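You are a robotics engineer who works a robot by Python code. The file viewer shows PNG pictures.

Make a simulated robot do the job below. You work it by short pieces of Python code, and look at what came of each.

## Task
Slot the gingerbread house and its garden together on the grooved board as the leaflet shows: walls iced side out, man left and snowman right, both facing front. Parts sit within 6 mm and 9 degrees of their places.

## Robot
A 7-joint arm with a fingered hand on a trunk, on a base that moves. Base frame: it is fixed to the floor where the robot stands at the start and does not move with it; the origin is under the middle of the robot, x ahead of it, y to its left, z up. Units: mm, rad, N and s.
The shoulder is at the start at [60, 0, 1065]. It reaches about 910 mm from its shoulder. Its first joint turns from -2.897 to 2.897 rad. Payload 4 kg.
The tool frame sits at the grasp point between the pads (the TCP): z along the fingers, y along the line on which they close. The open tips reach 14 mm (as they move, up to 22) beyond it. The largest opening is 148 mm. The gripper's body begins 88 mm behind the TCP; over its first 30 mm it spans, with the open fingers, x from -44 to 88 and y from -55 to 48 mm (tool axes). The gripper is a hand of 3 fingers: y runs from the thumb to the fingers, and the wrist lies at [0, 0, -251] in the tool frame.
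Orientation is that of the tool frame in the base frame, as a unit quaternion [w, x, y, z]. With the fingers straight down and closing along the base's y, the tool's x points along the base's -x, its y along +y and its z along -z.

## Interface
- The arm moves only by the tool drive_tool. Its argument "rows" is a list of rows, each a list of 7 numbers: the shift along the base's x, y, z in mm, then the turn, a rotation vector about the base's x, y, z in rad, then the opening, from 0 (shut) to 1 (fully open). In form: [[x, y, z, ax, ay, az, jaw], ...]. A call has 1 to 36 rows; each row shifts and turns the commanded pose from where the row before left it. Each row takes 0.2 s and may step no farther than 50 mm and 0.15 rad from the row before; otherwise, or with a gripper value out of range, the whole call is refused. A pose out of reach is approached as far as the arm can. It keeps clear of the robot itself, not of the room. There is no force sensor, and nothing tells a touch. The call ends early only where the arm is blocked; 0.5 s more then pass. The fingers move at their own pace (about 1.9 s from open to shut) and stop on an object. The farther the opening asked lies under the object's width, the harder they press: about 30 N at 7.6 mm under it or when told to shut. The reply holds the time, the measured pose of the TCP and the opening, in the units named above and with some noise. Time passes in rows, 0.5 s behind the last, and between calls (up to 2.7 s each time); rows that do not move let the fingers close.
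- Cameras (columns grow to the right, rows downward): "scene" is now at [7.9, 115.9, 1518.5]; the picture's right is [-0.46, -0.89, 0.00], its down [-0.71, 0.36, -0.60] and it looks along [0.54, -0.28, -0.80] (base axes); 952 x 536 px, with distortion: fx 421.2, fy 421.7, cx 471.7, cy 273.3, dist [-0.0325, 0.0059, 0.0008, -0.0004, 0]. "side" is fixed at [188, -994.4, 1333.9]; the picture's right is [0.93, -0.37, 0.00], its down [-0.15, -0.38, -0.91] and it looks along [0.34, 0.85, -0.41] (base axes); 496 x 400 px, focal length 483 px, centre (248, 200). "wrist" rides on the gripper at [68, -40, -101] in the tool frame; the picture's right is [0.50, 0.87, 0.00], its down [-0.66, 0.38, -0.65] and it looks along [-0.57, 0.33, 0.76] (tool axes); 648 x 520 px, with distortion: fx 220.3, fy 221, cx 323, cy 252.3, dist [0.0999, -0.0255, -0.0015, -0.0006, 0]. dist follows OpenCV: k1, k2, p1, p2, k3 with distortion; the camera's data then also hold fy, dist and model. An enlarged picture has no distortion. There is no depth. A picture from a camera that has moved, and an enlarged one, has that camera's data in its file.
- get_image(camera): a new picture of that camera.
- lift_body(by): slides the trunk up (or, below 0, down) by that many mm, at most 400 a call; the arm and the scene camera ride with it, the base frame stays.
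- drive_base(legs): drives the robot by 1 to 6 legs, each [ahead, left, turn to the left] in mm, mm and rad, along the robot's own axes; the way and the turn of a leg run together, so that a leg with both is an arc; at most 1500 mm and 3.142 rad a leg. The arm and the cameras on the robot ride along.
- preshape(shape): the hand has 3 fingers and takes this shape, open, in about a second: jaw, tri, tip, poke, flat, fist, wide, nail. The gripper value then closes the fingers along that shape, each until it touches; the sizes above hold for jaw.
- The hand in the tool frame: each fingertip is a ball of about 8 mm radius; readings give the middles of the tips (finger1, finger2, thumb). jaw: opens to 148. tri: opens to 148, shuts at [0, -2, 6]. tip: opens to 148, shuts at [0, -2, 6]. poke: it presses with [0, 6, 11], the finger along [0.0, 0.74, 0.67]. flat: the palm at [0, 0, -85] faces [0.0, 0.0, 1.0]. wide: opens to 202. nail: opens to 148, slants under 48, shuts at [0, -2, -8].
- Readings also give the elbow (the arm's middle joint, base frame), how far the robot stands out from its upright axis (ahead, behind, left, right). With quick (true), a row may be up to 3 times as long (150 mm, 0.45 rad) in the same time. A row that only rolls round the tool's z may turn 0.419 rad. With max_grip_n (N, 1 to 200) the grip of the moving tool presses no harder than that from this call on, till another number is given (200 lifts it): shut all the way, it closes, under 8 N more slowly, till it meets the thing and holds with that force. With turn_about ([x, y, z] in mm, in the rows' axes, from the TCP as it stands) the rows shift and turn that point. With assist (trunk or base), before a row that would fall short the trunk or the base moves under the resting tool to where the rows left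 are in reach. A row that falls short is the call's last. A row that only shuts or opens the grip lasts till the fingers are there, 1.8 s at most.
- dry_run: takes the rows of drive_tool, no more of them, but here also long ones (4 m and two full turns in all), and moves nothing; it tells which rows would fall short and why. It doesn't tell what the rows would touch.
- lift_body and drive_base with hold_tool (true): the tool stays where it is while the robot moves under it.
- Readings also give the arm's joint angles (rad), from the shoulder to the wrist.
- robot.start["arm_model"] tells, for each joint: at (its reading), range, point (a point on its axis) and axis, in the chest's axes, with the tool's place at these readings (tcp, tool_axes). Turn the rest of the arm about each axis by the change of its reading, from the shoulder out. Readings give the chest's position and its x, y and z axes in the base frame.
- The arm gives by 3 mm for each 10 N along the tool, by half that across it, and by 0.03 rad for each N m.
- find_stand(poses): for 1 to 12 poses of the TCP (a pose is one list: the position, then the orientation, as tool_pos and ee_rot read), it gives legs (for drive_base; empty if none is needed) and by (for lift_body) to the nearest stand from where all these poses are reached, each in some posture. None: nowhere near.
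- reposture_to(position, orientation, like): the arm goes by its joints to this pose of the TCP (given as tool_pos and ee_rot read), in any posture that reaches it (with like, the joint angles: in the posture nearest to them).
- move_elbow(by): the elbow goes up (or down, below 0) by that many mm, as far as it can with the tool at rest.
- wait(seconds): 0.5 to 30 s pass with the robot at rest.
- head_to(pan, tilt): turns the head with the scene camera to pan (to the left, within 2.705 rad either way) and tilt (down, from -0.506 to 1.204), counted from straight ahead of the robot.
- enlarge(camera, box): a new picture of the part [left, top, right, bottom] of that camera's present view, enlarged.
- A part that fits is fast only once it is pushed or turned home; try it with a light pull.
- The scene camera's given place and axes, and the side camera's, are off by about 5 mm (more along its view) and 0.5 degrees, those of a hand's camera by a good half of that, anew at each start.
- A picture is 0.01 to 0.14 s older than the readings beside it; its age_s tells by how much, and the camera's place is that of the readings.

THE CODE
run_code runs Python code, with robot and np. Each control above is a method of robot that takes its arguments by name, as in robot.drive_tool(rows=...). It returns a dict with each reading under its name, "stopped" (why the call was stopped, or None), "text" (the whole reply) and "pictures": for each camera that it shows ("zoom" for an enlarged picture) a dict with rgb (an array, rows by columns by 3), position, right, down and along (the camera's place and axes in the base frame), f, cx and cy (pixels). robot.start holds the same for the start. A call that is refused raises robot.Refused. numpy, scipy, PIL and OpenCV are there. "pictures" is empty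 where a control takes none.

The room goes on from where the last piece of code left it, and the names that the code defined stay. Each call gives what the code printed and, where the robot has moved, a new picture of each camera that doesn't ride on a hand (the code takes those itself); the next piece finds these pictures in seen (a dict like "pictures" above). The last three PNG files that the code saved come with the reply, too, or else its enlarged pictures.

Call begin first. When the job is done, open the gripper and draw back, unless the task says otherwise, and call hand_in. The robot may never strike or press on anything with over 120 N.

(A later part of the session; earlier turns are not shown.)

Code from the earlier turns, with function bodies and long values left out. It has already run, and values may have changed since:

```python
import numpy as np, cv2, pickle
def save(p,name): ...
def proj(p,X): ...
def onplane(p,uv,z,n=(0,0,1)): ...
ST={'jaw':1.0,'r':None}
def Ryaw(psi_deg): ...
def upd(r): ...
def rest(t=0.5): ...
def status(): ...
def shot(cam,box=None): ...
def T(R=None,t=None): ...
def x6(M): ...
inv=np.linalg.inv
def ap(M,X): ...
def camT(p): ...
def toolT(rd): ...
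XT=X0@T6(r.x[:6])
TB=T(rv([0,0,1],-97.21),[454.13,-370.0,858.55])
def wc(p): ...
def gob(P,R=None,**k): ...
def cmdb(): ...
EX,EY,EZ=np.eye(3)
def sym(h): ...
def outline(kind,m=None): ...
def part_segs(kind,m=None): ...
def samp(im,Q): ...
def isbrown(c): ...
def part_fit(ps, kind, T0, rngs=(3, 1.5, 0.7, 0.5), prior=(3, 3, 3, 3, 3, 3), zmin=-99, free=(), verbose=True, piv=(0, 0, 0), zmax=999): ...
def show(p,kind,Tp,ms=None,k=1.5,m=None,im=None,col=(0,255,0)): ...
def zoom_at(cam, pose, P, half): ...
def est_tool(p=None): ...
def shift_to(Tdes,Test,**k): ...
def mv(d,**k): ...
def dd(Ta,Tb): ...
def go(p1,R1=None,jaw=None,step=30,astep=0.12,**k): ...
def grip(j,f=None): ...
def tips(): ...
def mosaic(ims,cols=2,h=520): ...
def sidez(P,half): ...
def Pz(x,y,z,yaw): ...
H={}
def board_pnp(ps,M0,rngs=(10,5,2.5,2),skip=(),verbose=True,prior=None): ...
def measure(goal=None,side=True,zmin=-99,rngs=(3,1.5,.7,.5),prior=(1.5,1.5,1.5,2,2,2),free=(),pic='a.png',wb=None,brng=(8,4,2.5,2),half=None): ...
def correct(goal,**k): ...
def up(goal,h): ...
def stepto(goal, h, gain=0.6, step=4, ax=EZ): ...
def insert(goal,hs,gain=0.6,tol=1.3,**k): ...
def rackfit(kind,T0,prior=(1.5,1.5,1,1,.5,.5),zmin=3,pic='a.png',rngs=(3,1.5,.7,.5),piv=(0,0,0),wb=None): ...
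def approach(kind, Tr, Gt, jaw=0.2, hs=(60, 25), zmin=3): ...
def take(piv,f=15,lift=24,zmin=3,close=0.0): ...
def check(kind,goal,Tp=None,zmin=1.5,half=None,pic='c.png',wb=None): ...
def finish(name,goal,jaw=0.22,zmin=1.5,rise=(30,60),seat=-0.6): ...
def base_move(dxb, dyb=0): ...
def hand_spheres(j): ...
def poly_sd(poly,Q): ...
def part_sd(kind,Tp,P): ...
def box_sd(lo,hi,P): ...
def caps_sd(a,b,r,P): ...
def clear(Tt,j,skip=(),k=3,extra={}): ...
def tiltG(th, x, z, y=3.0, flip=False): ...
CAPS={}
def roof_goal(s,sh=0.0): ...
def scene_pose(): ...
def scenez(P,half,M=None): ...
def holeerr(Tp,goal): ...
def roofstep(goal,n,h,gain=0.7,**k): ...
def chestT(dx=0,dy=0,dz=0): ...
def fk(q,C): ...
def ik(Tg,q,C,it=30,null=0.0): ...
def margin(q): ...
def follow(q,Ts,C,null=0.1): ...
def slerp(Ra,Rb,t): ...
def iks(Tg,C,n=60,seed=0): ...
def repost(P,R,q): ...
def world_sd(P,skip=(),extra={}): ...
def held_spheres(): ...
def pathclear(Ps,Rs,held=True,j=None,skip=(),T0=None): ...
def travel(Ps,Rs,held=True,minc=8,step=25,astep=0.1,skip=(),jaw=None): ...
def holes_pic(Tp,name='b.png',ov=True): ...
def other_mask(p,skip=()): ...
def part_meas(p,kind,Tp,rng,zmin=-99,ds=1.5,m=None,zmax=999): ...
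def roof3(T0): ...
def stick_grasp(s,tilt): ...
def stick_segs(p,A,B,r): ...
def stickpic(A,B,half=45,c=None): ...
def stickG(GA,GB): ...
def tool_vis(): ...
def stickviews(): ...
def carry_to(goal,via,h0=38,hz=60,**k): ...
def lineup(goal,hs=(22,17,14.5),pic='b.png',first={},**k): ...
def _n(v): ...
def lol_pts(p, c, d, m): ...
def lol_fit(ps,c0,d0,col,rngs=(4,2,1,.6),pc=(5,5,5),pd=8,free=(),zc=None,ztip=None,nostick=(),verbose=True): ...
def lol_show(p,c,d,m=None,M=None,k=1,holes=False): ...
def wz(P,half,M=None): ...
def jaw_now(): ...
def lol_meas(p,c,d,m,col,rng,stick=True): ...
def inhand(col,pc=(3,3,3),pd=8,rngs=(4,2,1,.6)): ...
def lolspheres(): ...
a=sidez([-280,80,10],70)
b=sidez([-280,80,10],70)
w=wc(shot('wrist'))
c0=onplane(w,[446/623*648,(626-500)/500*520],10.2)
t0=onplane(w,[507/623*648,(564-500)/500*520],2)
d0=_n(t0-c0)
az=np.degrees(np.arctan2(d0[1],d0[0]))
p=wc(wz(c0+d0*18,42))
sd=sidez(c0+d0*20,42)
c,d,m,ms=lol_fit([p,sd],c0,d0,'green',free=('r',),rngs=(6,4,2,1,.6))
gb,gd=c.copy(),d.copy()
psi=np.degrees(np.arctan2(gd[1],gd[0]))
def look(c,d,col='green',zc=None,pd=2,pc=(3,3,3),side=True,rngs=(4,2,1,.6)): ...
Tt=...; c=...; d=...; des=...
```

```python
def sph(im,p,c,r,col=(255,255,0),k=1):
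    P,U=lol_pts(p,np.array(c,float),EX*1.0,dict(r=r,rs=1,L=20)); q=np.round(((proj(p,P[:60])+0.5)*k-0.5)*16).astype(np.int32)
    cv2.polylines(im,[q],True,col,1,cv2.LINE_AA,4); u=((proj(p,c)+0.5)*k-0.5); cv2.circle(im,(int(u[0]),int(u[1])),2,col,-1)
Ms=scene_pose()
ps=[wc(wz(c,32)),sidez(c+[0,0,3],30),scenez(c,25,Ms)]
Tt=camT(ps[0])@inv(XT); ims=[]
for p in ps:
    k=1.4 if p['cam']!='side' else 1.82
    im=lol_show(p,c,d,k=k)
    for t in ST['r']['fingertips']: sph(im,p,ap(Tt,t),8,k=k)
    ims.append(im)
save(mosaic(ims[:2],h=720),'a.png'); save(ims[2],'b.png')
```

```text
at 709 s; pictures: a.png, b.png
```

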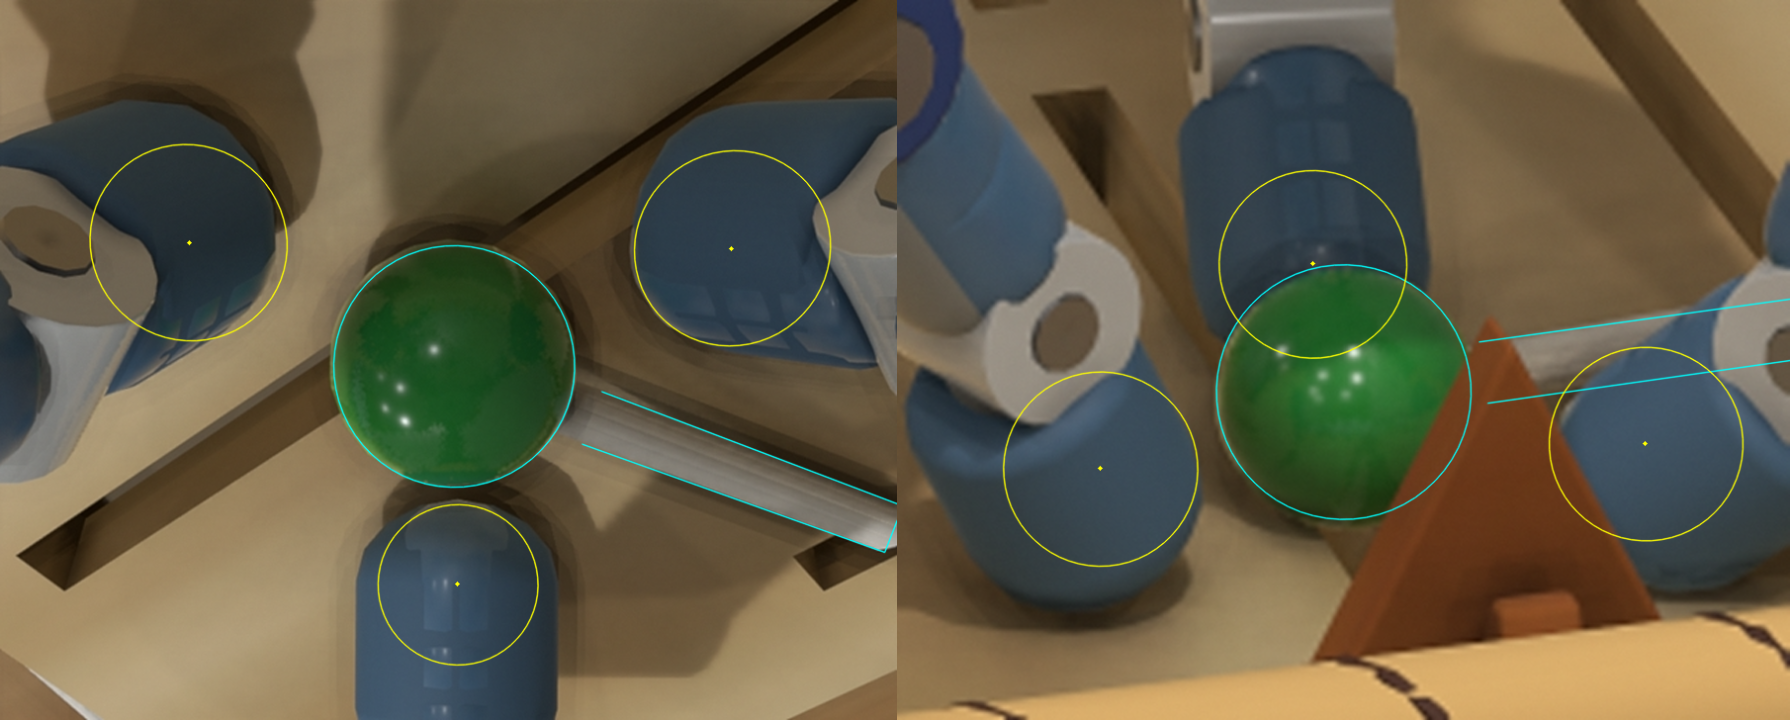

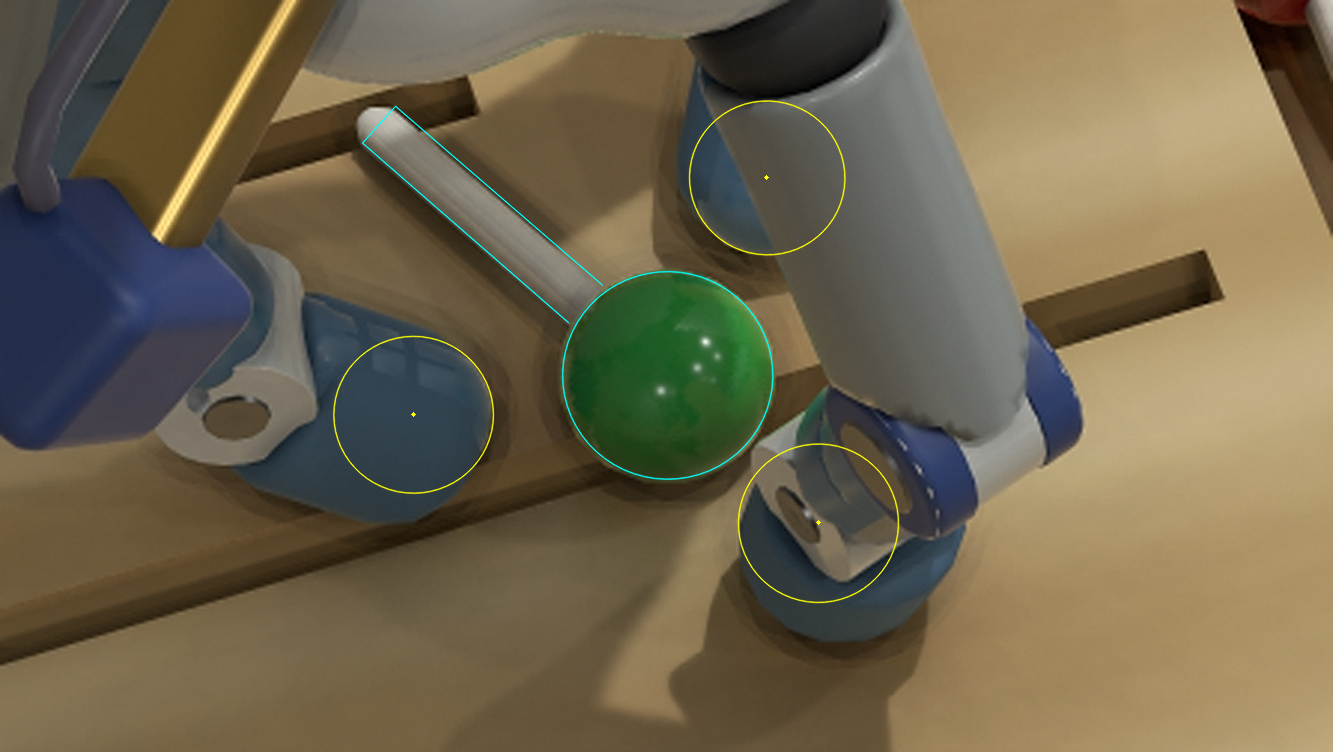

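```python
mv([0,0,-1.3],step=2); rest(); Tt,c,d=look(c,d,zc=9.9)
grip(0.17,6); rest(); tips()
grip(0.112,6); rest(); tips(); Tt,c,d=look(c,d); ims=list(H['im'])
for i in range(3):
    rest(2.0); tips(); Tt,c,d=look(c,d)
save(mosaic(ims+H['im'],h=480),'a.png')
```

```text
tool [-284.61   99.57   16.2 ] ball [-285.19   98.51    9.89] in tool [ 0.92 -0.79  6.31] dir [-0.002, 0.989, 0.151] n [(39, 43), (24, 6)]
w 24.4 [[15.1, 7.9, 4.0], [-13.9, 7.8, 3.9], [0.1, -17.2, 5.0]]
w 22.8 [[13.5, 9.4, 5.0], [-13.9, 7.8, 3.9], [0.1, -17.2, 5.0]]
  tool [-285.54   98.37   15.45] ball [-285.26   98.94    8.81] in tool [-0.47  0.43  6.64] dir [0.004, 0.99, 0.144] n [(26, 7), (8, 1)]
w 22.7 [[13.5, 9.4, 5.0], [-13.9, 7.8, 3.9], [0.1, -17.2, 5.0]]
  tool [-285.54   98.37   15.45] ball [-285.23   99.      8.65] in tool [-0.52  0.48  6.79] dir [0.005, 0.99, 0.139] n [(27, 7), (8, 1)]
w 23.0 [[13.9, 8.4, 4.3], [-13.9, 7.8, 3.9], [0.1, -17.2, 5.0]]
  tool [-285.54   98.36   15.44] ball [-285.11   99.08    8.59] in tool [-0.67  0.52  6.86] dir [0.006, 0.99, 0.144] n [(27, 7), (7, 1)]
w 23.1 [[13.9, 8.4, 4.3], [-13.9, 7.8, 3.9], [-1.0, -16.0, 4.8]]
  tool [-285.52   98.29   15.43] ball [-285.25   99.05    8.87] in tool [-0.53  0.62  6.56] dir [0.023, 0.994, 0.109] n [(23, 6), (9, 1)]
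at 718 s; pictures: scene, side, a.png
```

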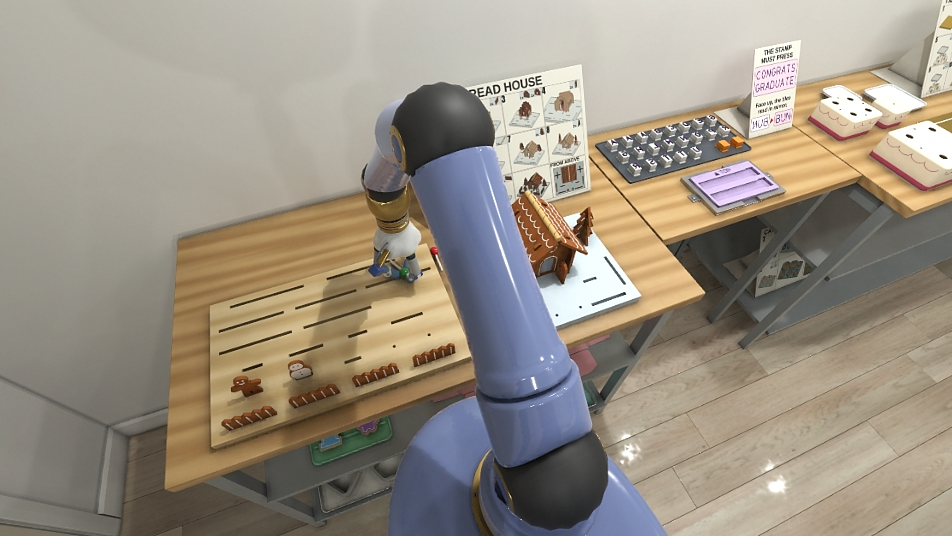

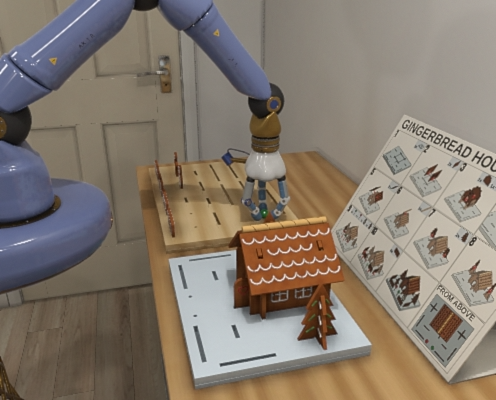

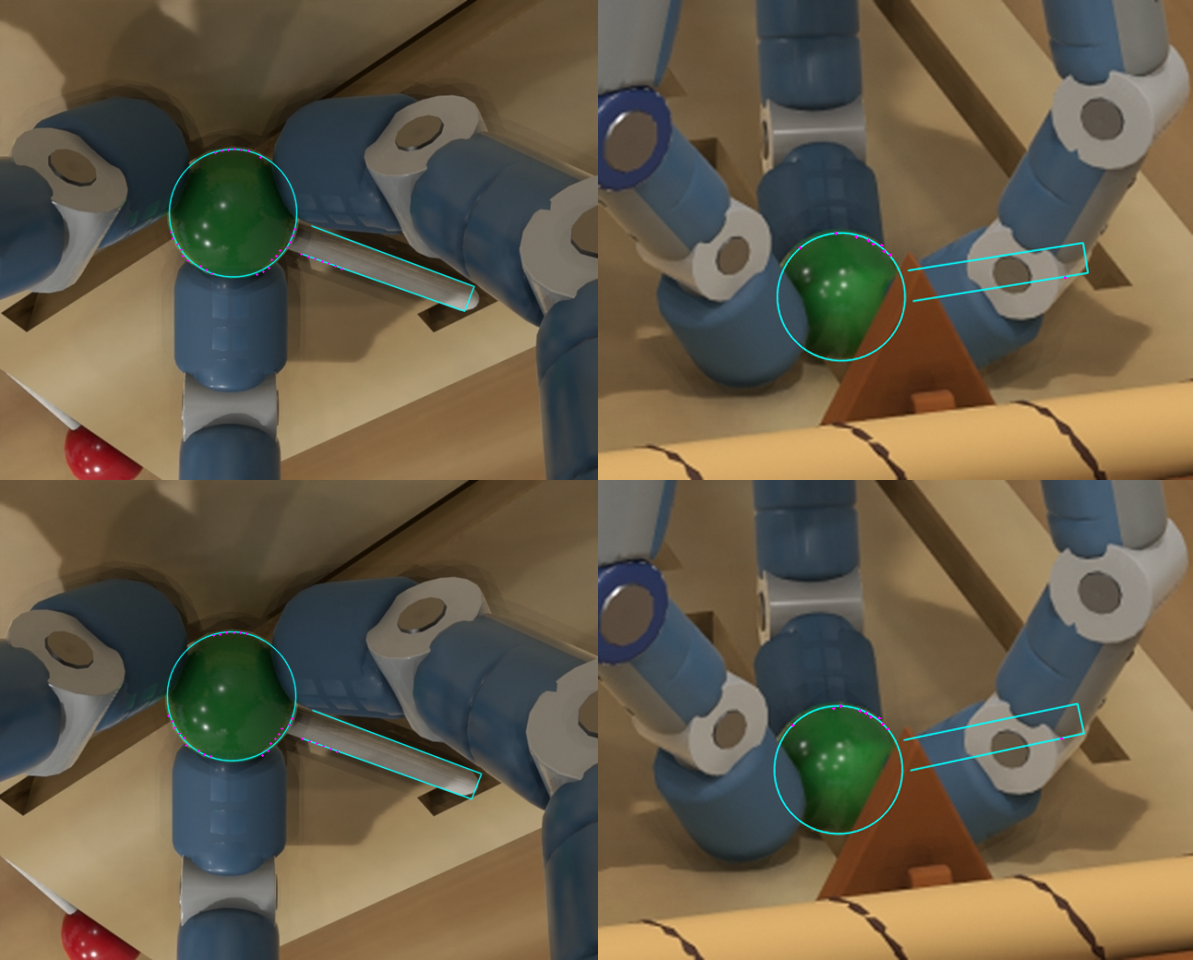

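```python
mv([0,0,1.2],step=2); grip(0.25); rest(); Tt,c,d=look(c,d,zc=9.9); gb,gd=c.copy(),d.copy()
mv([0,0,30],step=8); gob(cmdb()[:3,3]+[-30,-50,75],Ryaw(100),step=20); rest()
print(clear(est_tool(),1.0))
r=upd(robot.preshape(shape='nail')); ST['jaw']=1.0; tips()
ims=[]
for j in (0.33,0.22,0.14,0.06):
    grip(j,5); rest(); tips()
    p=wc(wz(ap(inv(TB)@toolT(ST['r']),[0,0,0]),45)); Tt=camT(p)@inv(XT); sd=sidez(ap(Tt,[0,0,-12]),38)
    a=p['rgb'].copy(); b=sd['rgb'].copy()
    for t in ST['r']['fingertips']: sph(a,p,ap(Tt,t),8); sph(b,sd,ap(Tt,t),8)
    ims.append(np.vstack([cv2.resize(a,(470,377)),cv2.resize(b,(470,379))]))
save(np.hstack(ims),'a.png')
```

```text
tool [-284.94   98.34   15.56] ball [-284.97   98.48    9.89] in tool [-0.03  0.15  5.68] dir [0.001, 0.989, 0.151] n [(41, 45), (21, 4)]
[(90.3, 'green', 'f2tip'), (99.8, 'f4', 'thtip'), (105.2, 'rack', 'thtip')]
w 138.5 [[67.5, 39.2, 6.7], [-67.6, 38.8, 7.1], [0.4, -80.0, 6.9]]
w 49.5 [[28.4, 16.2, -8.1], [-27.9, 15.7, -7.9], [-0.2, -32.2, -7.3]]
w 32.6 [[21.0, 11.4, -7.8], [-20.1, 11.4, -8.1], [-0.4, -23.7, -7.6]]
w 20.2 [[16.0, 9.0, -8.8], [-16.7, 8.1, -7.2], [0.3, -18.1, -7.8]]
w 8.3 [[10.4, 5.1, -8.7], [-10.3, 6.6, -8.7], [-0.1, -13.4, -8.3]]
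at 733 s; pictures: scene, side, a.png
```

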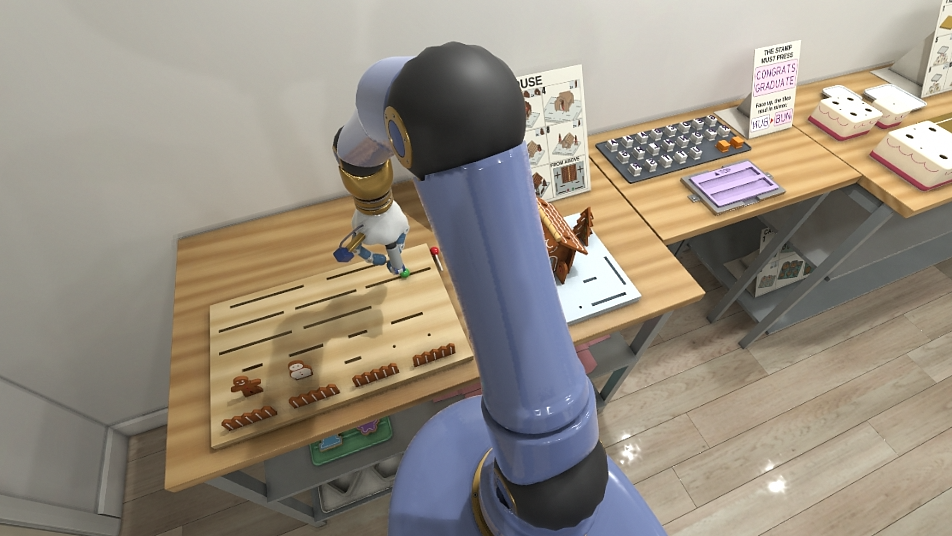

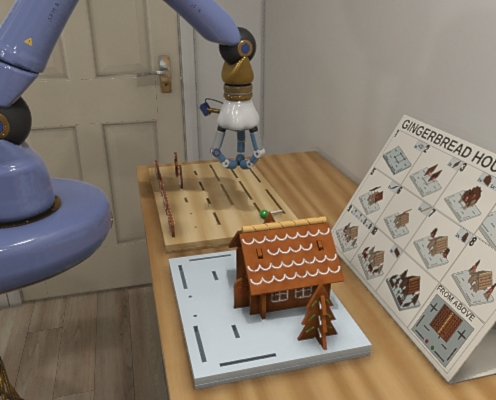

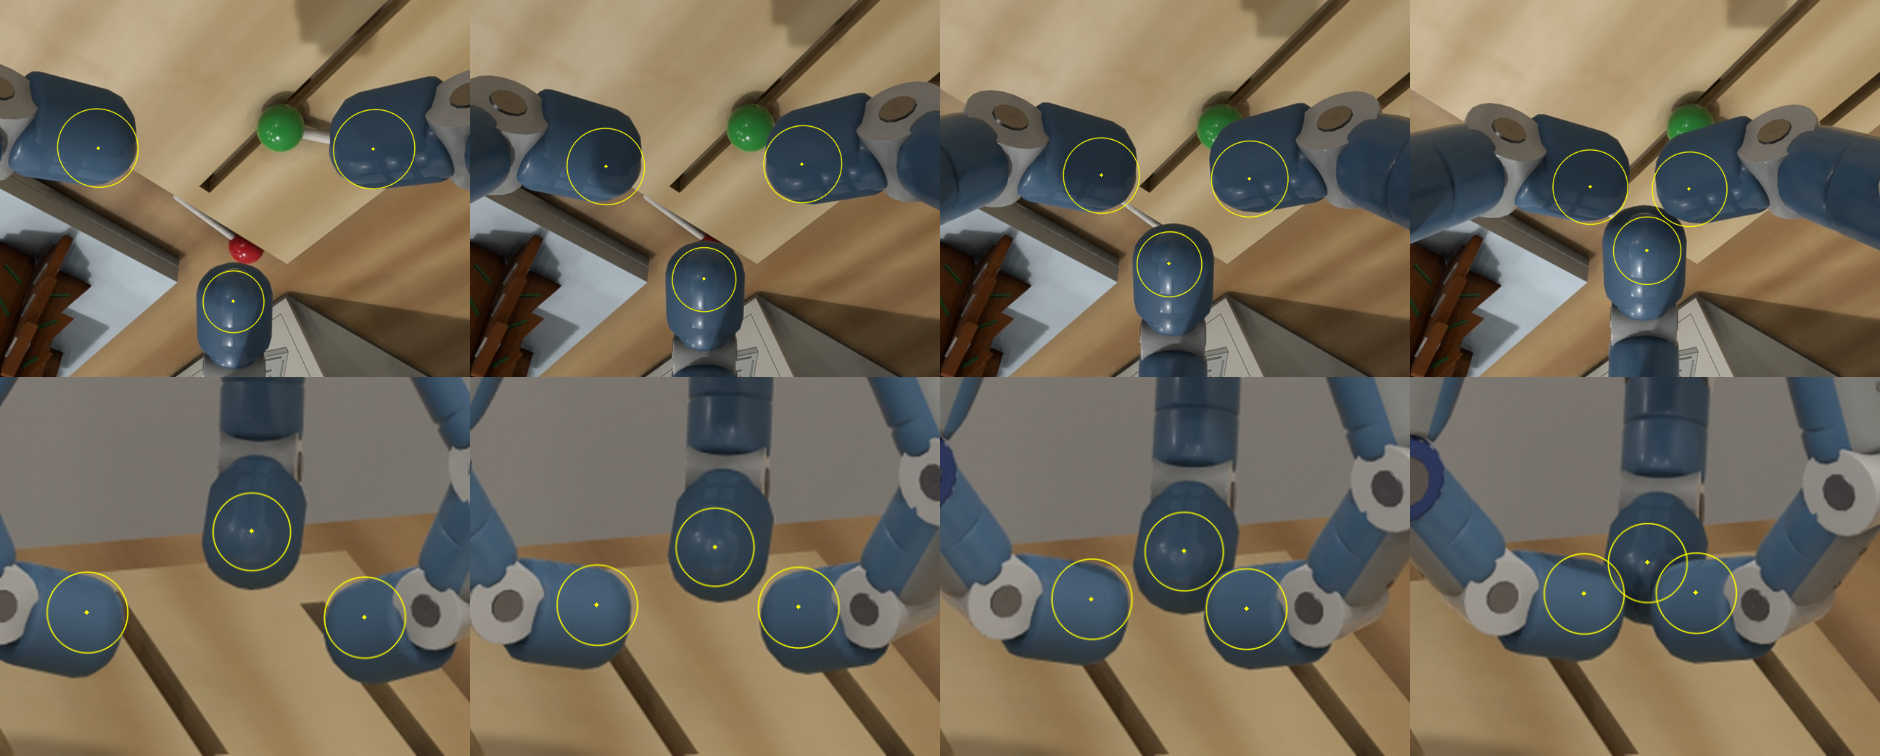

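```python
_hs0=globals().get('_hs0',hand_spheres)
def hand_spheres(j):
    if ST['r']['shape']!='nail': return _hs0(j)
    rt=8+74*j; out=[]; tag=[]
    for nm,u in(('f1',(0.866,0.5)),('f2',(-0.866,0.5)),('th',(0,-1))):
        P=[np.array([u[0]*r,u[1]*r,z]) for r,z in((38,-88),(rt*0.7+42,-42),(rt+22,-15),(rt+2.5,-6.5))]
        for a,b,r0,r1,n,l in((P[0],P[1],10.5,11,7,'prox'),(P[1],P[2],10.5,10,5,'mid'),(P[2],P[3],10.5,10.2,6,'tip')):
            for t in np.linspace(0,1,n): out.append(np.r_[a+(b-a)*t,r0+(r1-r0)*t]); tag.append(nm+l)
    S,tg=_hs0(j); k=[i for i,t in enumerate(tg) if t in('palm','wrist','cam')]
    return np.vstack([out,S[k]]),tag+[tg[i] for i in k]
grip(0.24,5); rest()
psi=np.degrees(np.arctan2(gd[1],gd[0])); des=T(Ryaw(psi),[gb[0],gb[1],4.0])
travel([des[:3,3]+[0,0,45]],[des[:3,:3]],held=False,step=15)
shift_to(up(des,18),est_tool(),step=8); rest(); Tt,c,d=look(gb,gd,zc=9.9); tips()
for h in (4,1.0,-0.8):
    des=T(des[:3,:3],[c[0],c[1],4.0]); e=dd(Tt,des)
    shift_to(T(des[:3,:3],des[:3,3]+[e[0]*0.3,e[1]*0.3,h]),Tt,step=4); rest(); Tt,c,d=look(c,d,zc=9.9); tips()
save(mosaic(H['im'],h=620),'a.png')
```

```text
path [(31.7, 'green', 'f1tip', 1.0)] every row is in reach
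  tool [-286.11   98.     22.64] ball [-285.05   98.62    9.88] in tool [-1.23  0.17 12.76] dir [-0.008, 0.985, 0.171] n [(45, 18), (34, 18)]
w 34.8 [[22.1, 12.5, -8.0], [-21.6, 12.4, -7.8], [0.2, -26.4, -8.0]]
  tool [-284.95   99.15    6.74] ball [-285.09   98.15    9.88] in tool [ 0.5  -0.88 -3.14] dir [-0.012, 0.987, 0.159] n [(38, 32), (23, 3)]
w 34.8 [[22.1, 12.5, -8.0], [-21.6, 12.4, -7.8], [0.2, -26.4, -8.0]]
  tool [-285.     99.7     5.48] ball [-285.06   98.9     9.9 ] in tool [ 0.35 -0.72 -4.42] dir [-0.014, 0.987, 0.159] n [(35, 30), (18, 4)]
w 34.8 [[22.1, 12.5, -8.0], [-21.6, 12.4, -7.8], [0.2, -26.4, -8.0]]
  tool [-284.11   97.42    3.75] ball [-284.35   98.37    9.89] in tool [-0.16  0.94 -6.14] dir [0.011, 0.99, 0.141] n [(37, 31), (29, 5)]
w 34.8 [[22.1, 12.5, -8.0], [-21.6, 12.4, -7.8], [0.2, -26.4, -8.0]]
at 742 s; pictures: scene, side, a.png
```

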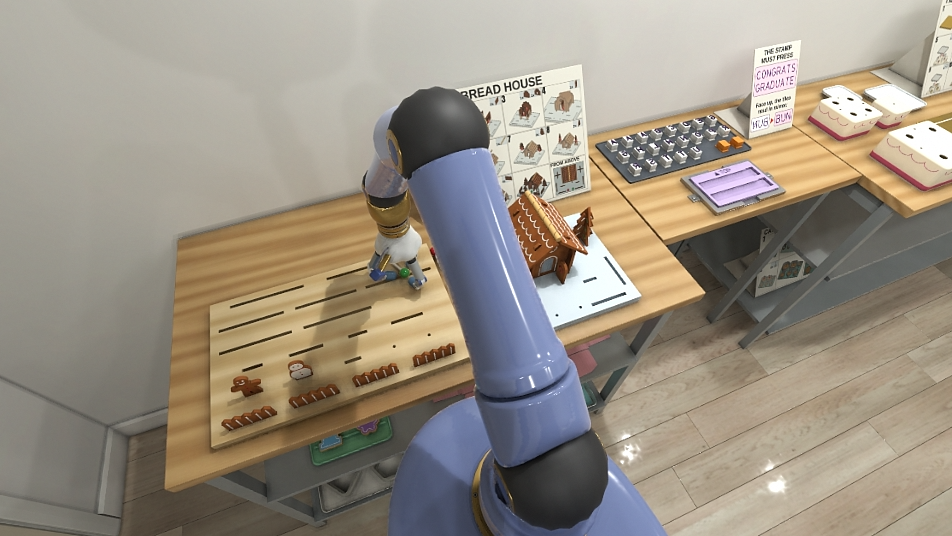

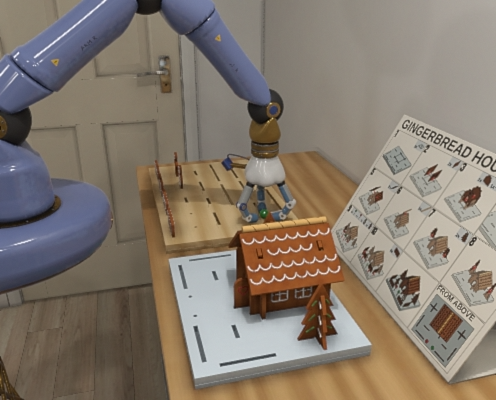

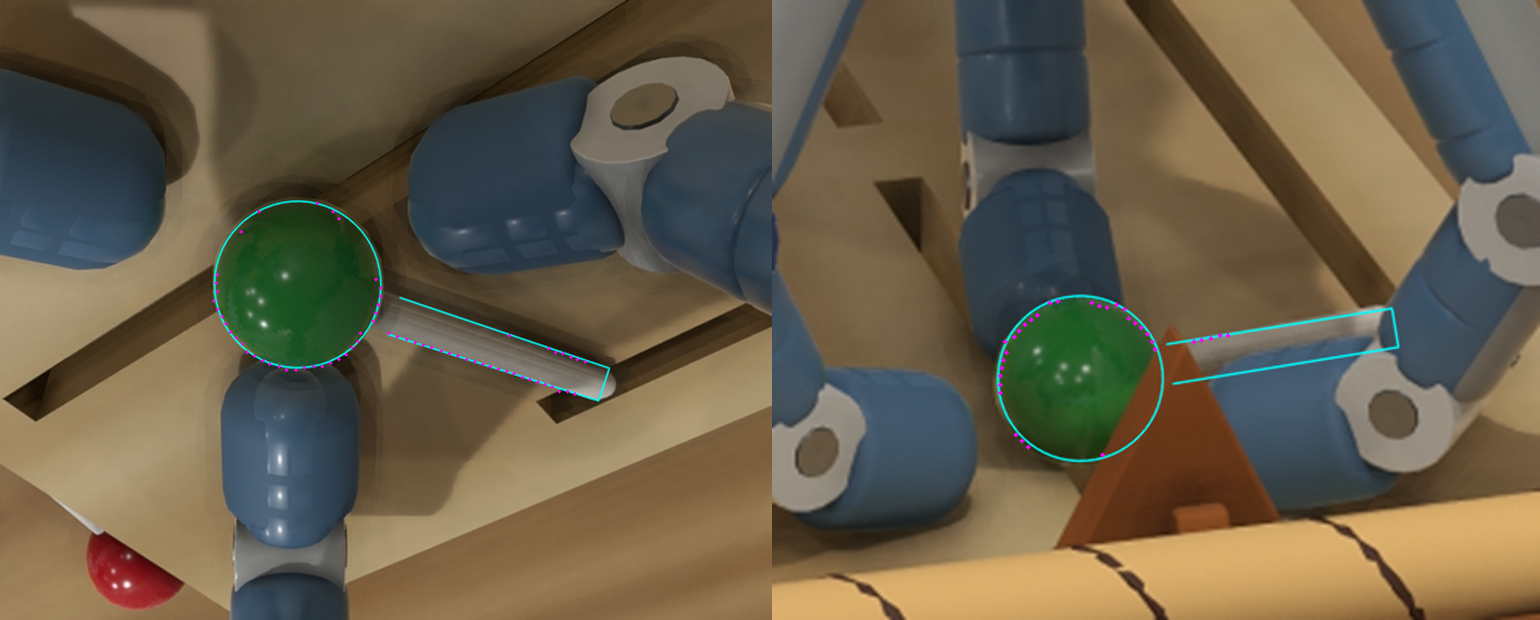

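```python
t0=np.array(ST['r']['fingertips'])
for i in range(4):
    mv([0,0,-1.0],step=2); rest(); print(x6(est_tool())[:3],end=' '); tips()
    if abs(np.array(ST['r']['fingertips'])-t0).max()>0.5: break
Tt,c,d=look(c,d,zc=9.9); ims=list(H['im'])
grip(0.09,5); rest(); tips(); Tt,c,d=look(c,d)
rest(2); tips(); Tt,c,d=look(c,d)
save(mosaic(ims+H['im'],h=520),'a.png')
```

```text
[-284.8    97.83    1.15] w 34.8 [[22.1, 12.5, -8.0], [-21.6, 12.4, -7.8], [0.2, -26.4, -8.0]]
[-284.38   98.37    0.84] w 35.1 [[21.9, 11.7, -7.6], [-21.6, 12.4, -7.8], [-0.2, -25.5, -7.5]]
  tool [-284.38   98.37    0.84] ball [-284.33   97.97    9.88] in tool [ 0.05 -0.42 -9.04] dir [0.018, 0.991, 0.134] n [(36, 31), (26, 21)]
w 21.0 [[15.5, 8.2, -8.9], [-16.3, 9.3, -7.3], [-1.5, -17.7, -8.7]]
  tool [-284.12   98.02    2.31] ball [-284.4    99.95   10.31] in tool [-0.48  1.86 -8.01] dir [-0.002, 0.992, 0.126] n [(34, 29), (21, 0)]
w 19.8 [[15.1, 7.7, -9.0], [-14.1, 8.0, -9.5], [1.0, -16.2, -9.0]]
  tool [-284.12   98.03    2.16] ball [-284.02   99.02   11.24] in tool [-0.5   0.85 -9.08] dir [0.001, 0.991, 0.135] n [(26, 29), (18, 0)]
at 747 s; pictures: scene, side, a.png
```

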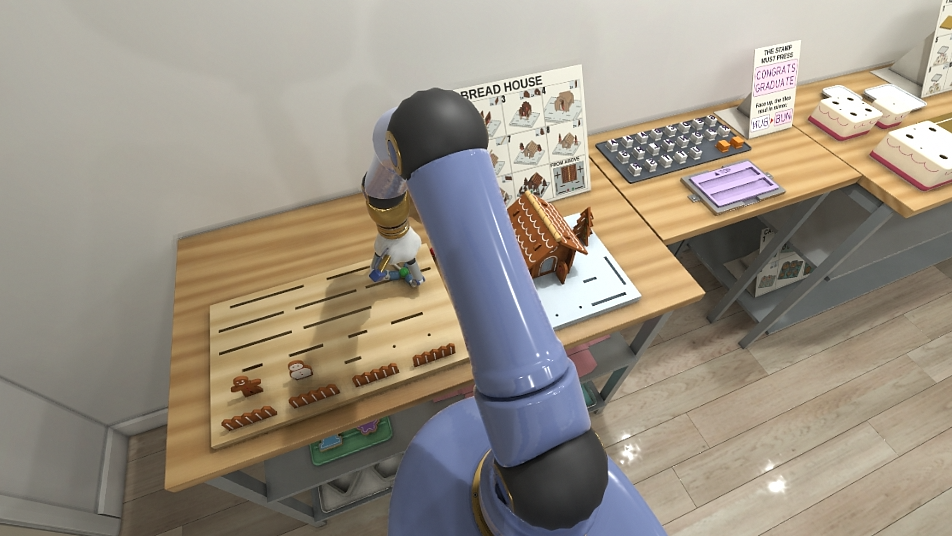

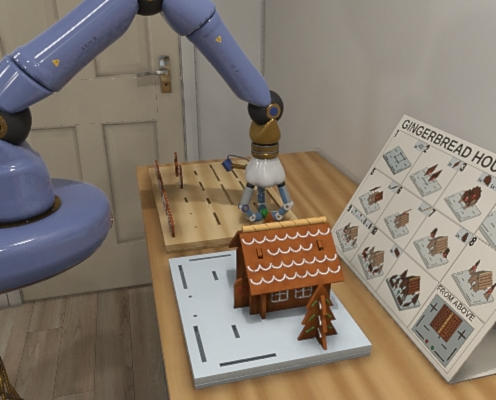

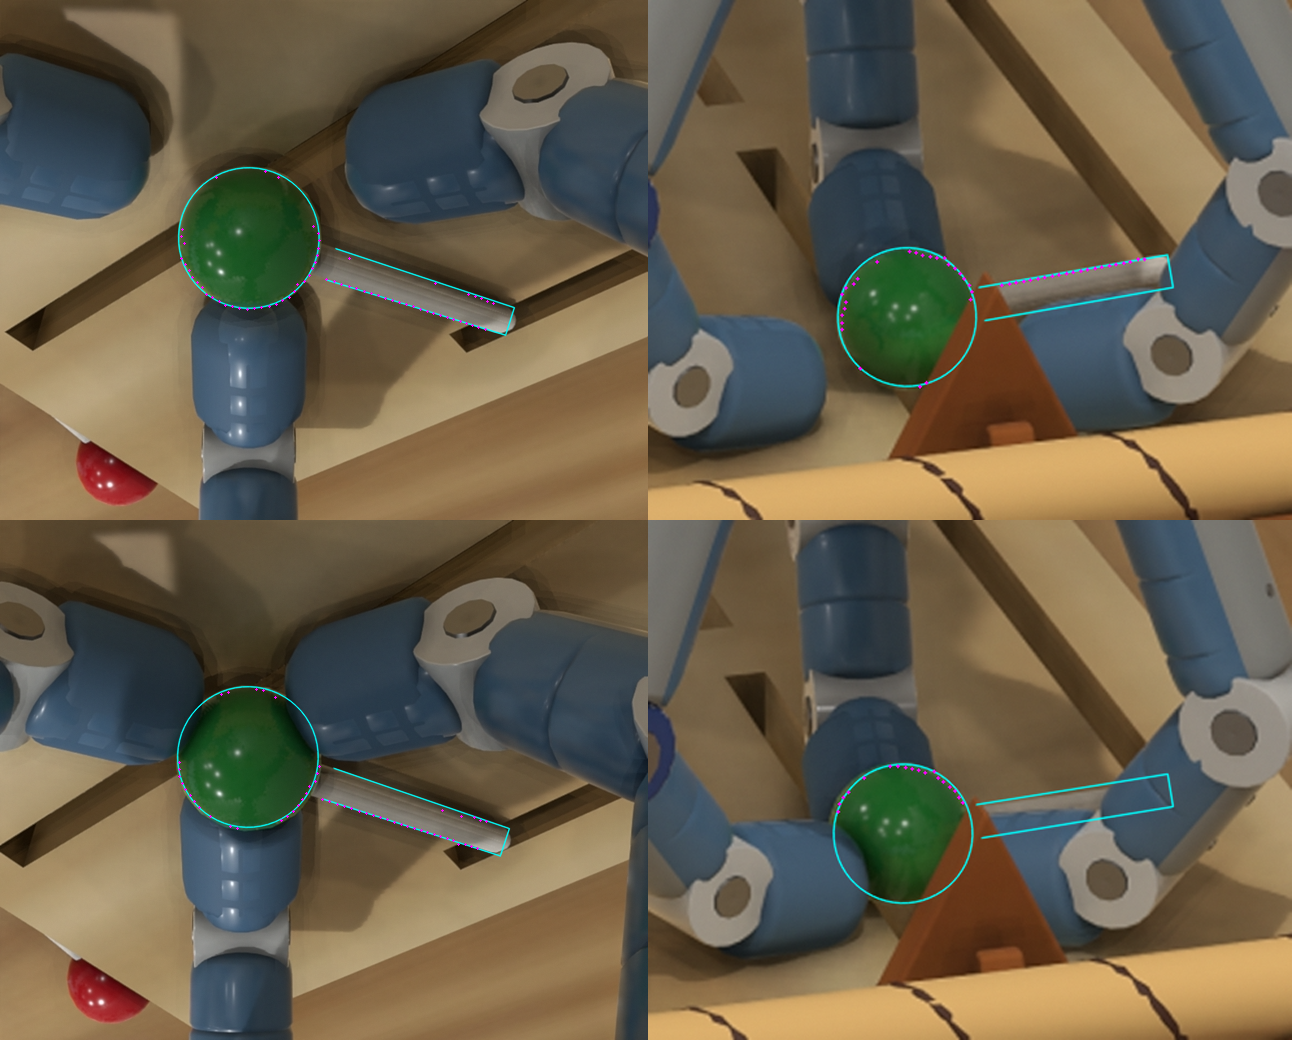

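```python
for i in range(5):
    rest(2); tips(); Tt,c,d=look(c,d)
save(mosaic(H['im'],h=620),'a.png')
```

```text
w 19.8 [[15.1, 7.7, -9.0], [-14.1, 8.0, -9.5], [1.0, -16.2, -9.0]]
  tool [-284.12   98.03    2.16] ball [-283.94   98.74   11.06] in tool [-0.47  0.56 -8.9 ] dir [-0.005, 0.991, 0.135] n [(26, 30), (19, 0)]
w 18.9 [[15.1, 7.7, -9.0], [-14.1, 8.0, -9.5], [1.0, -16.2, -9.0]]
  tool [-284.12   98.03    2.16] ball [-283.89   98.8    10.99] in tool [-0.54  0.6  -8.83] dir [-0.014, 0.991, 0.13] n [(26, 27), (23, 0)]
w 18.3 [[13.8, 8.7, -8.5], [-14.1, 8.0, -9.5], [1.0, -16.2, -9.0]]
  tool [-284.12   98.03    2.16] ball [-283.79   98.97   11.22] in tool [-0.69  0.72 -9.05] dir [-0.014, 0.991, 0.135] n [(30, 29), (19, 0)]
w 18.7 [[13.8, 8.7, -8.5], [-14.1, 8.0, -9.5], [1.0, -16.2, -9.0]]
  tool [-284.11   98.04    2.27] ball [-283.96   99.3    11.  ] in tool [-0.65  1.08 -8.74] dir [-0.004, 0.989, 0.15] n [(29, 28), (19, 0)]
w 17.7 [[15.1, 8.0, -9.5], [-14.1, 8.0, -9.5], [1.0, -16.2, -9.0]]
  tool [-284.12   98.04    2.27] ball [-284.01   99.32   11.06] in tool [-0.62  1.11 -8.8 ] dir [-0.007, 0.988, 0.155] n [(27, 29), (19, 0)]
at 757 s; pictures: scene, side, a.png
```

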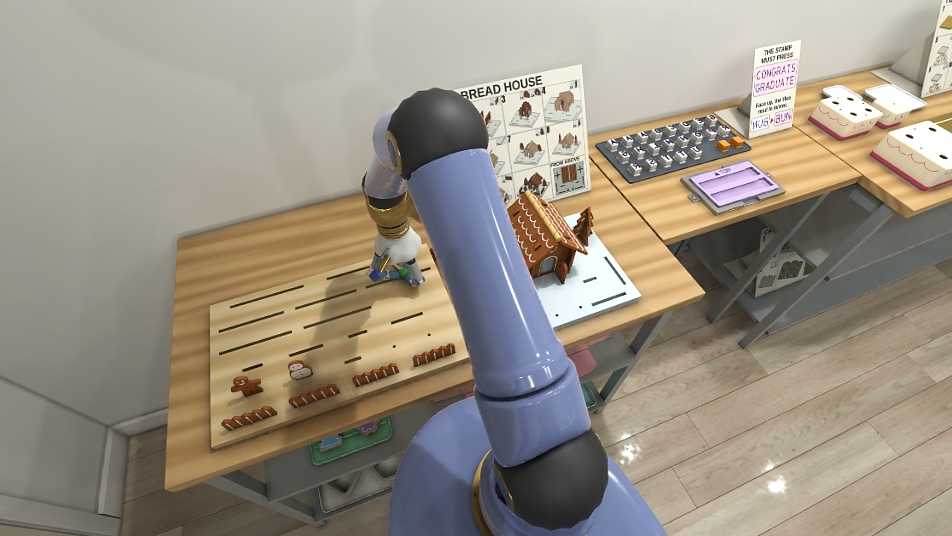

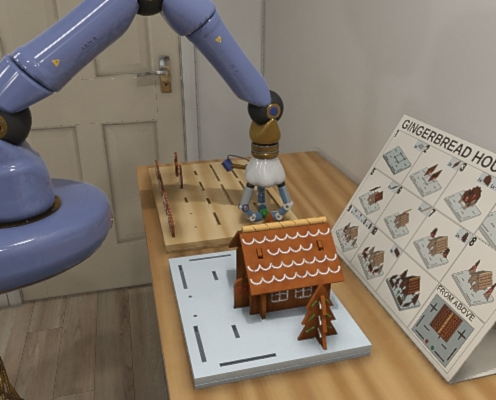

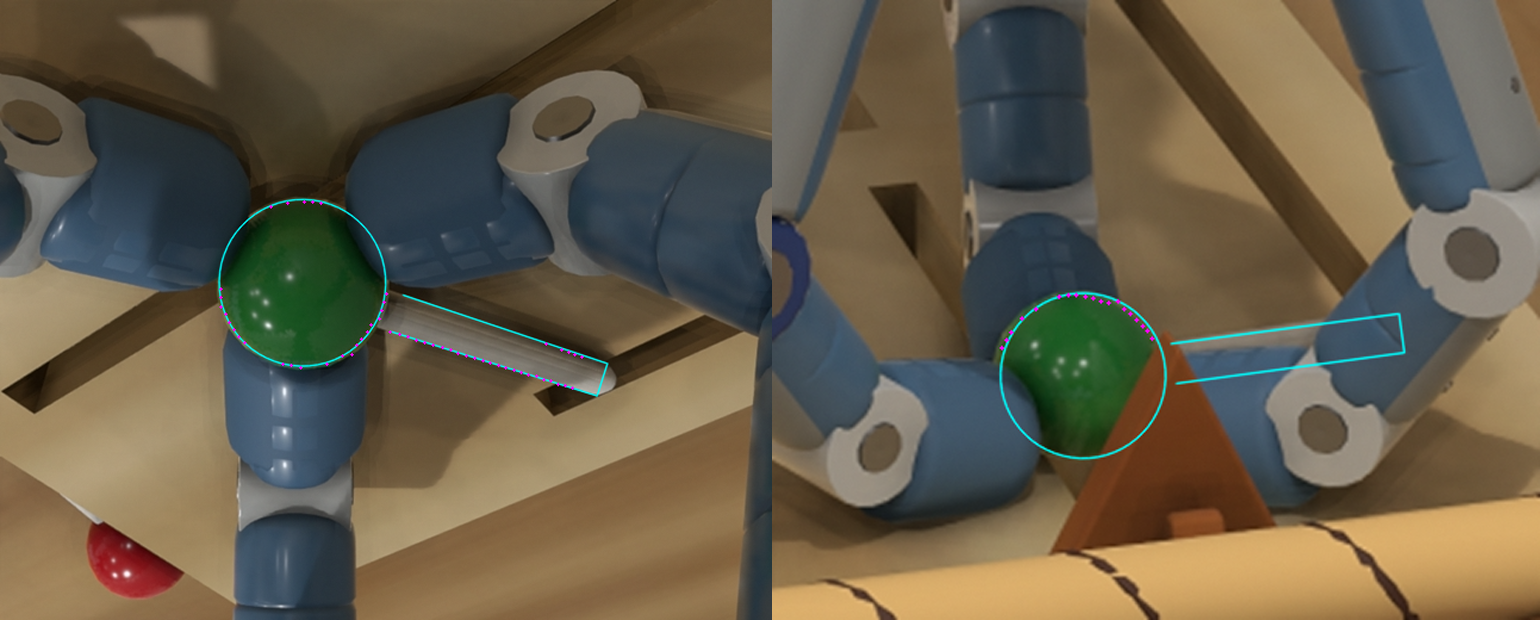

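```python
mv([0,0,6],step=3); rest(); tips(); Tt,c,d=look(c+[0,0,4],d)
def sway(n=3,a=6):
    rows=[]
    for i in range(n): rows+=[[a,0,0,0,0,0,ST['jaw']],[0,a,0,0,0,0,ST['jaw']],[-a,0,0,0,0,0,ST['jaw']],[0,-a,0,0,0,0,ST['jaw']]]
    upd(robot.drive_tool(rows=[[float(x) for x in r] for r in rows]))
for i in range(4):
    sway(3,3); rest(); tips(); Tt,c,d=look(c,d)
save(mosaic(H['im'],h=620),'a.png')
```

```text
w 17.6 [[15.1, 8.0, -9.5], [-14.1, 8.0, -9.5], [1.0, -16.2, -9.0]]
  tool [-285.29   98.59    7.52] ball [-285.64   99.57   16.66] in tool [-0.09  0.99 -9.14] dir [-0.001, 0.987, 0.161] n [(29, 27), (16, 0)]
w 18.1 [[14.3, 7.5, -9.1], [-14.1, 8.0, -9.5], [1.0, -16.2, -9.0]]
  tool [-286.55   96.54    7.56] ball [-286.83   97.4    17.15] in tool [-0.1   0.86 -9.6 ] dir [-0.012, 0.988, 0.153] n [(24, 26), (23, 0)]
w 18.1 [[14.3, 7.5, -9.1], [-14.1, 8.0, -9.5], [1.0, -16.2, -9.0]]
  tool [-283.89   97.58    6.84] ball [-284.43   98.36   16.83] in tool [  0.16   0.88 -10.  ] dir [0.006, 0.991, 0.136] n [(29, 24), (20, 3)]
w 18.1 [[14.3, 7.5, -9.1], [-14.1, 8.0, -9.5], [1.0, -16.2, -9.0]]
  tool [-284.15   97.24    6.89] ball [-284.51   98.04   16.66] in tool [-0.    0.83 -9.78] dir [0.009, 0.99, 0.142] n [(30, 25), (21, 1)]
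w 18.7 [[14.3, 7.5, -9.1], [-14.1, 8.0, -9.5], [1.0, -16.2, -9.0]]
  tool [-285.96   96.97    6.95] ball [-286.15   97.85   16.71] in tool [-0.2   0.84 -9.76] dir [-0.003, 0.991, 0.131] n [(26, 25), (23, 0)]
at 772 s; pictures: scene, side, a.png
```

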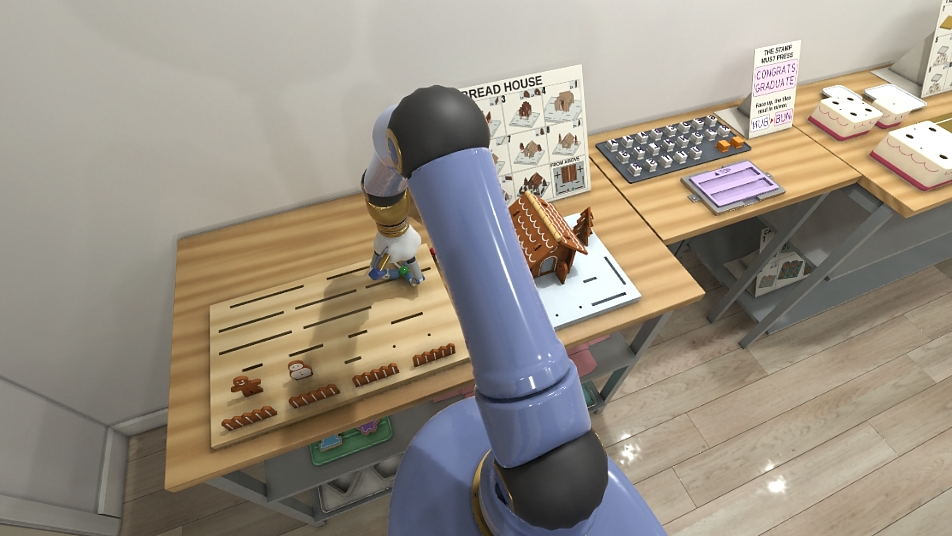

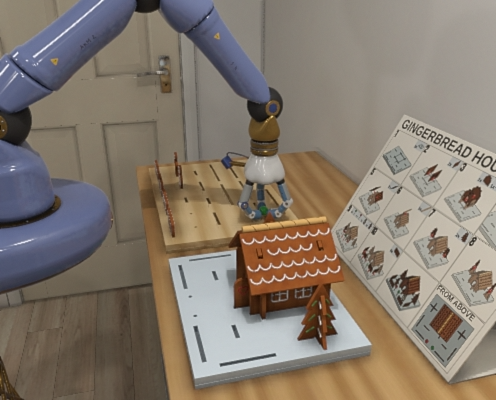

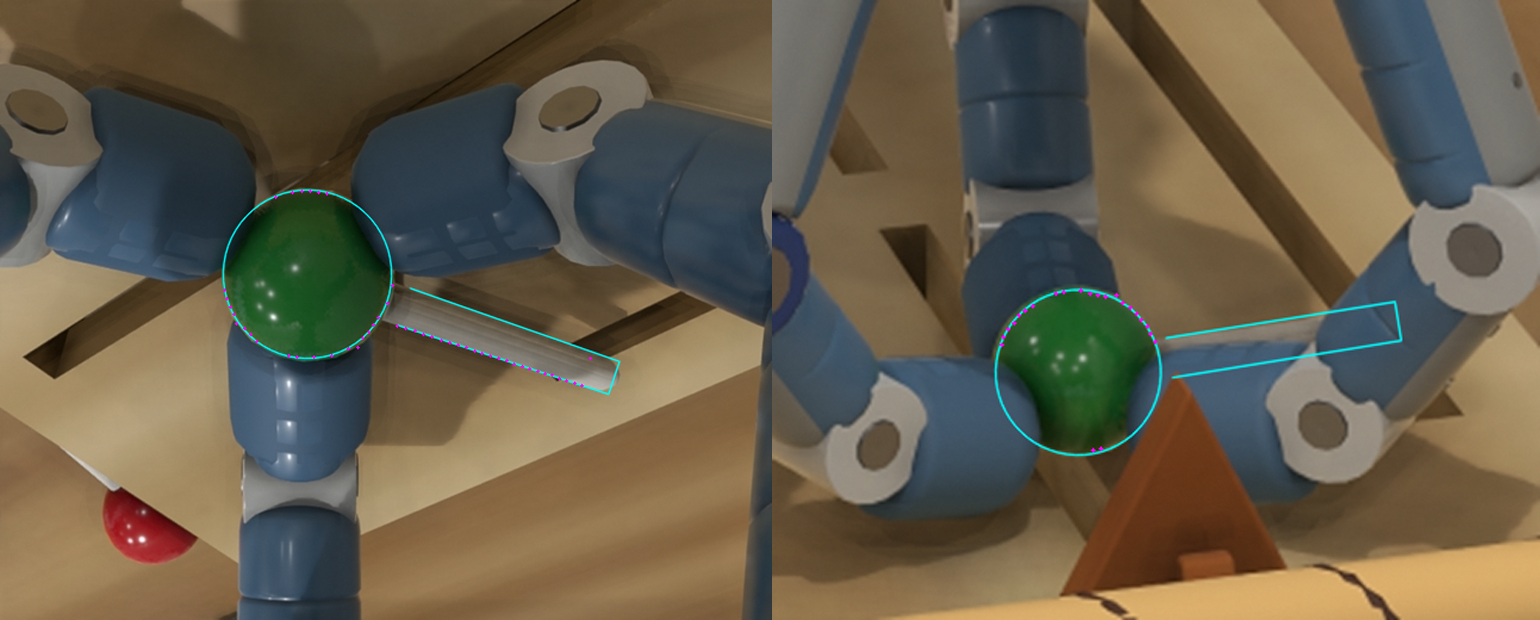

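```python
mv([0,0,3],step=3); rest(); Tt,c,d=look(c+[0,0,3],d)
def twist(n=2,a=0.06,k=4):
    rows=[]
    for i in range(n): rows+=[[0,0,0,0,0,a,ST['jaw']]]*k+[[0,0,0,0,0,-a,ST['jaw']]]*k
    upd(robot.drive_tool(rows=[[float(x) for x in r] for r in rows]))
for i in range(2):
    sway(3,-14); rest(); tips(); Tt,c,d=look(c,d)
    twist(2); rest(); tips(); Tt,c,d=look(c,d)
save(mosaic(H['im'],h=620),'a.png')
```

```text
tool [-284.69   96.08   10.08] ball [-284.69   97.28   19.53] in tool [-0.5   1.08 -9.45] dir [-0.002, 0.991, 0.133] n [(26, 26), (23, 0)]
w 18.1 [[14.3, 7.5, -9.1], [-14.1, 8.0, -9.5], [1.0, -16.2, -9.0]]
  tool [-285.54   99.95    8.32] ball [-285.78  100.72   17.95] in tool [-0.11  0.74 -9.63] dir [0.006, 0.99, 0.138] n [(28, 24), (23, 0)]
w 18.1 [[14.3, 7.5, -9.1], [-14.1, 8.0, -9.5], [1.0, -16.2, -9.0]]
  tool [-285.97   98.91   10.47] ball [-286.2    99.61   20.26] in tool [-0.07  0.73 -9.79] dir [-0.003, 0.989, 0.149] n [(28, 24), (24, 1)]
w 18.3 [[14.3, 7.5, -9.1], [-14.1, 8.0, -9.5], [1.0, -16.2, -9.0]]
  tool [-284.18   99.72   11.71] ball [-284.61  100.48   21.84] in tool [  0.06   0.79 -10.13] dir [0.006, 0.99, 0.14] n [(28, 25), (25, 1)]
w 18.0 [[14.3, 7.5, -9.1], [-14.1, 8.0, -9.5], [1.0, -16.2, -9.0]]
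  tool [-284.35   97.95   10.09] ball [-284.81   98.33   20.42] in tool [  0.24   0.48 -10.33] dir [-0.004, 0.988, 0.154] n [(27, 24), (25, 2)]
at 787 s; pictures: scene, side, a.png
```

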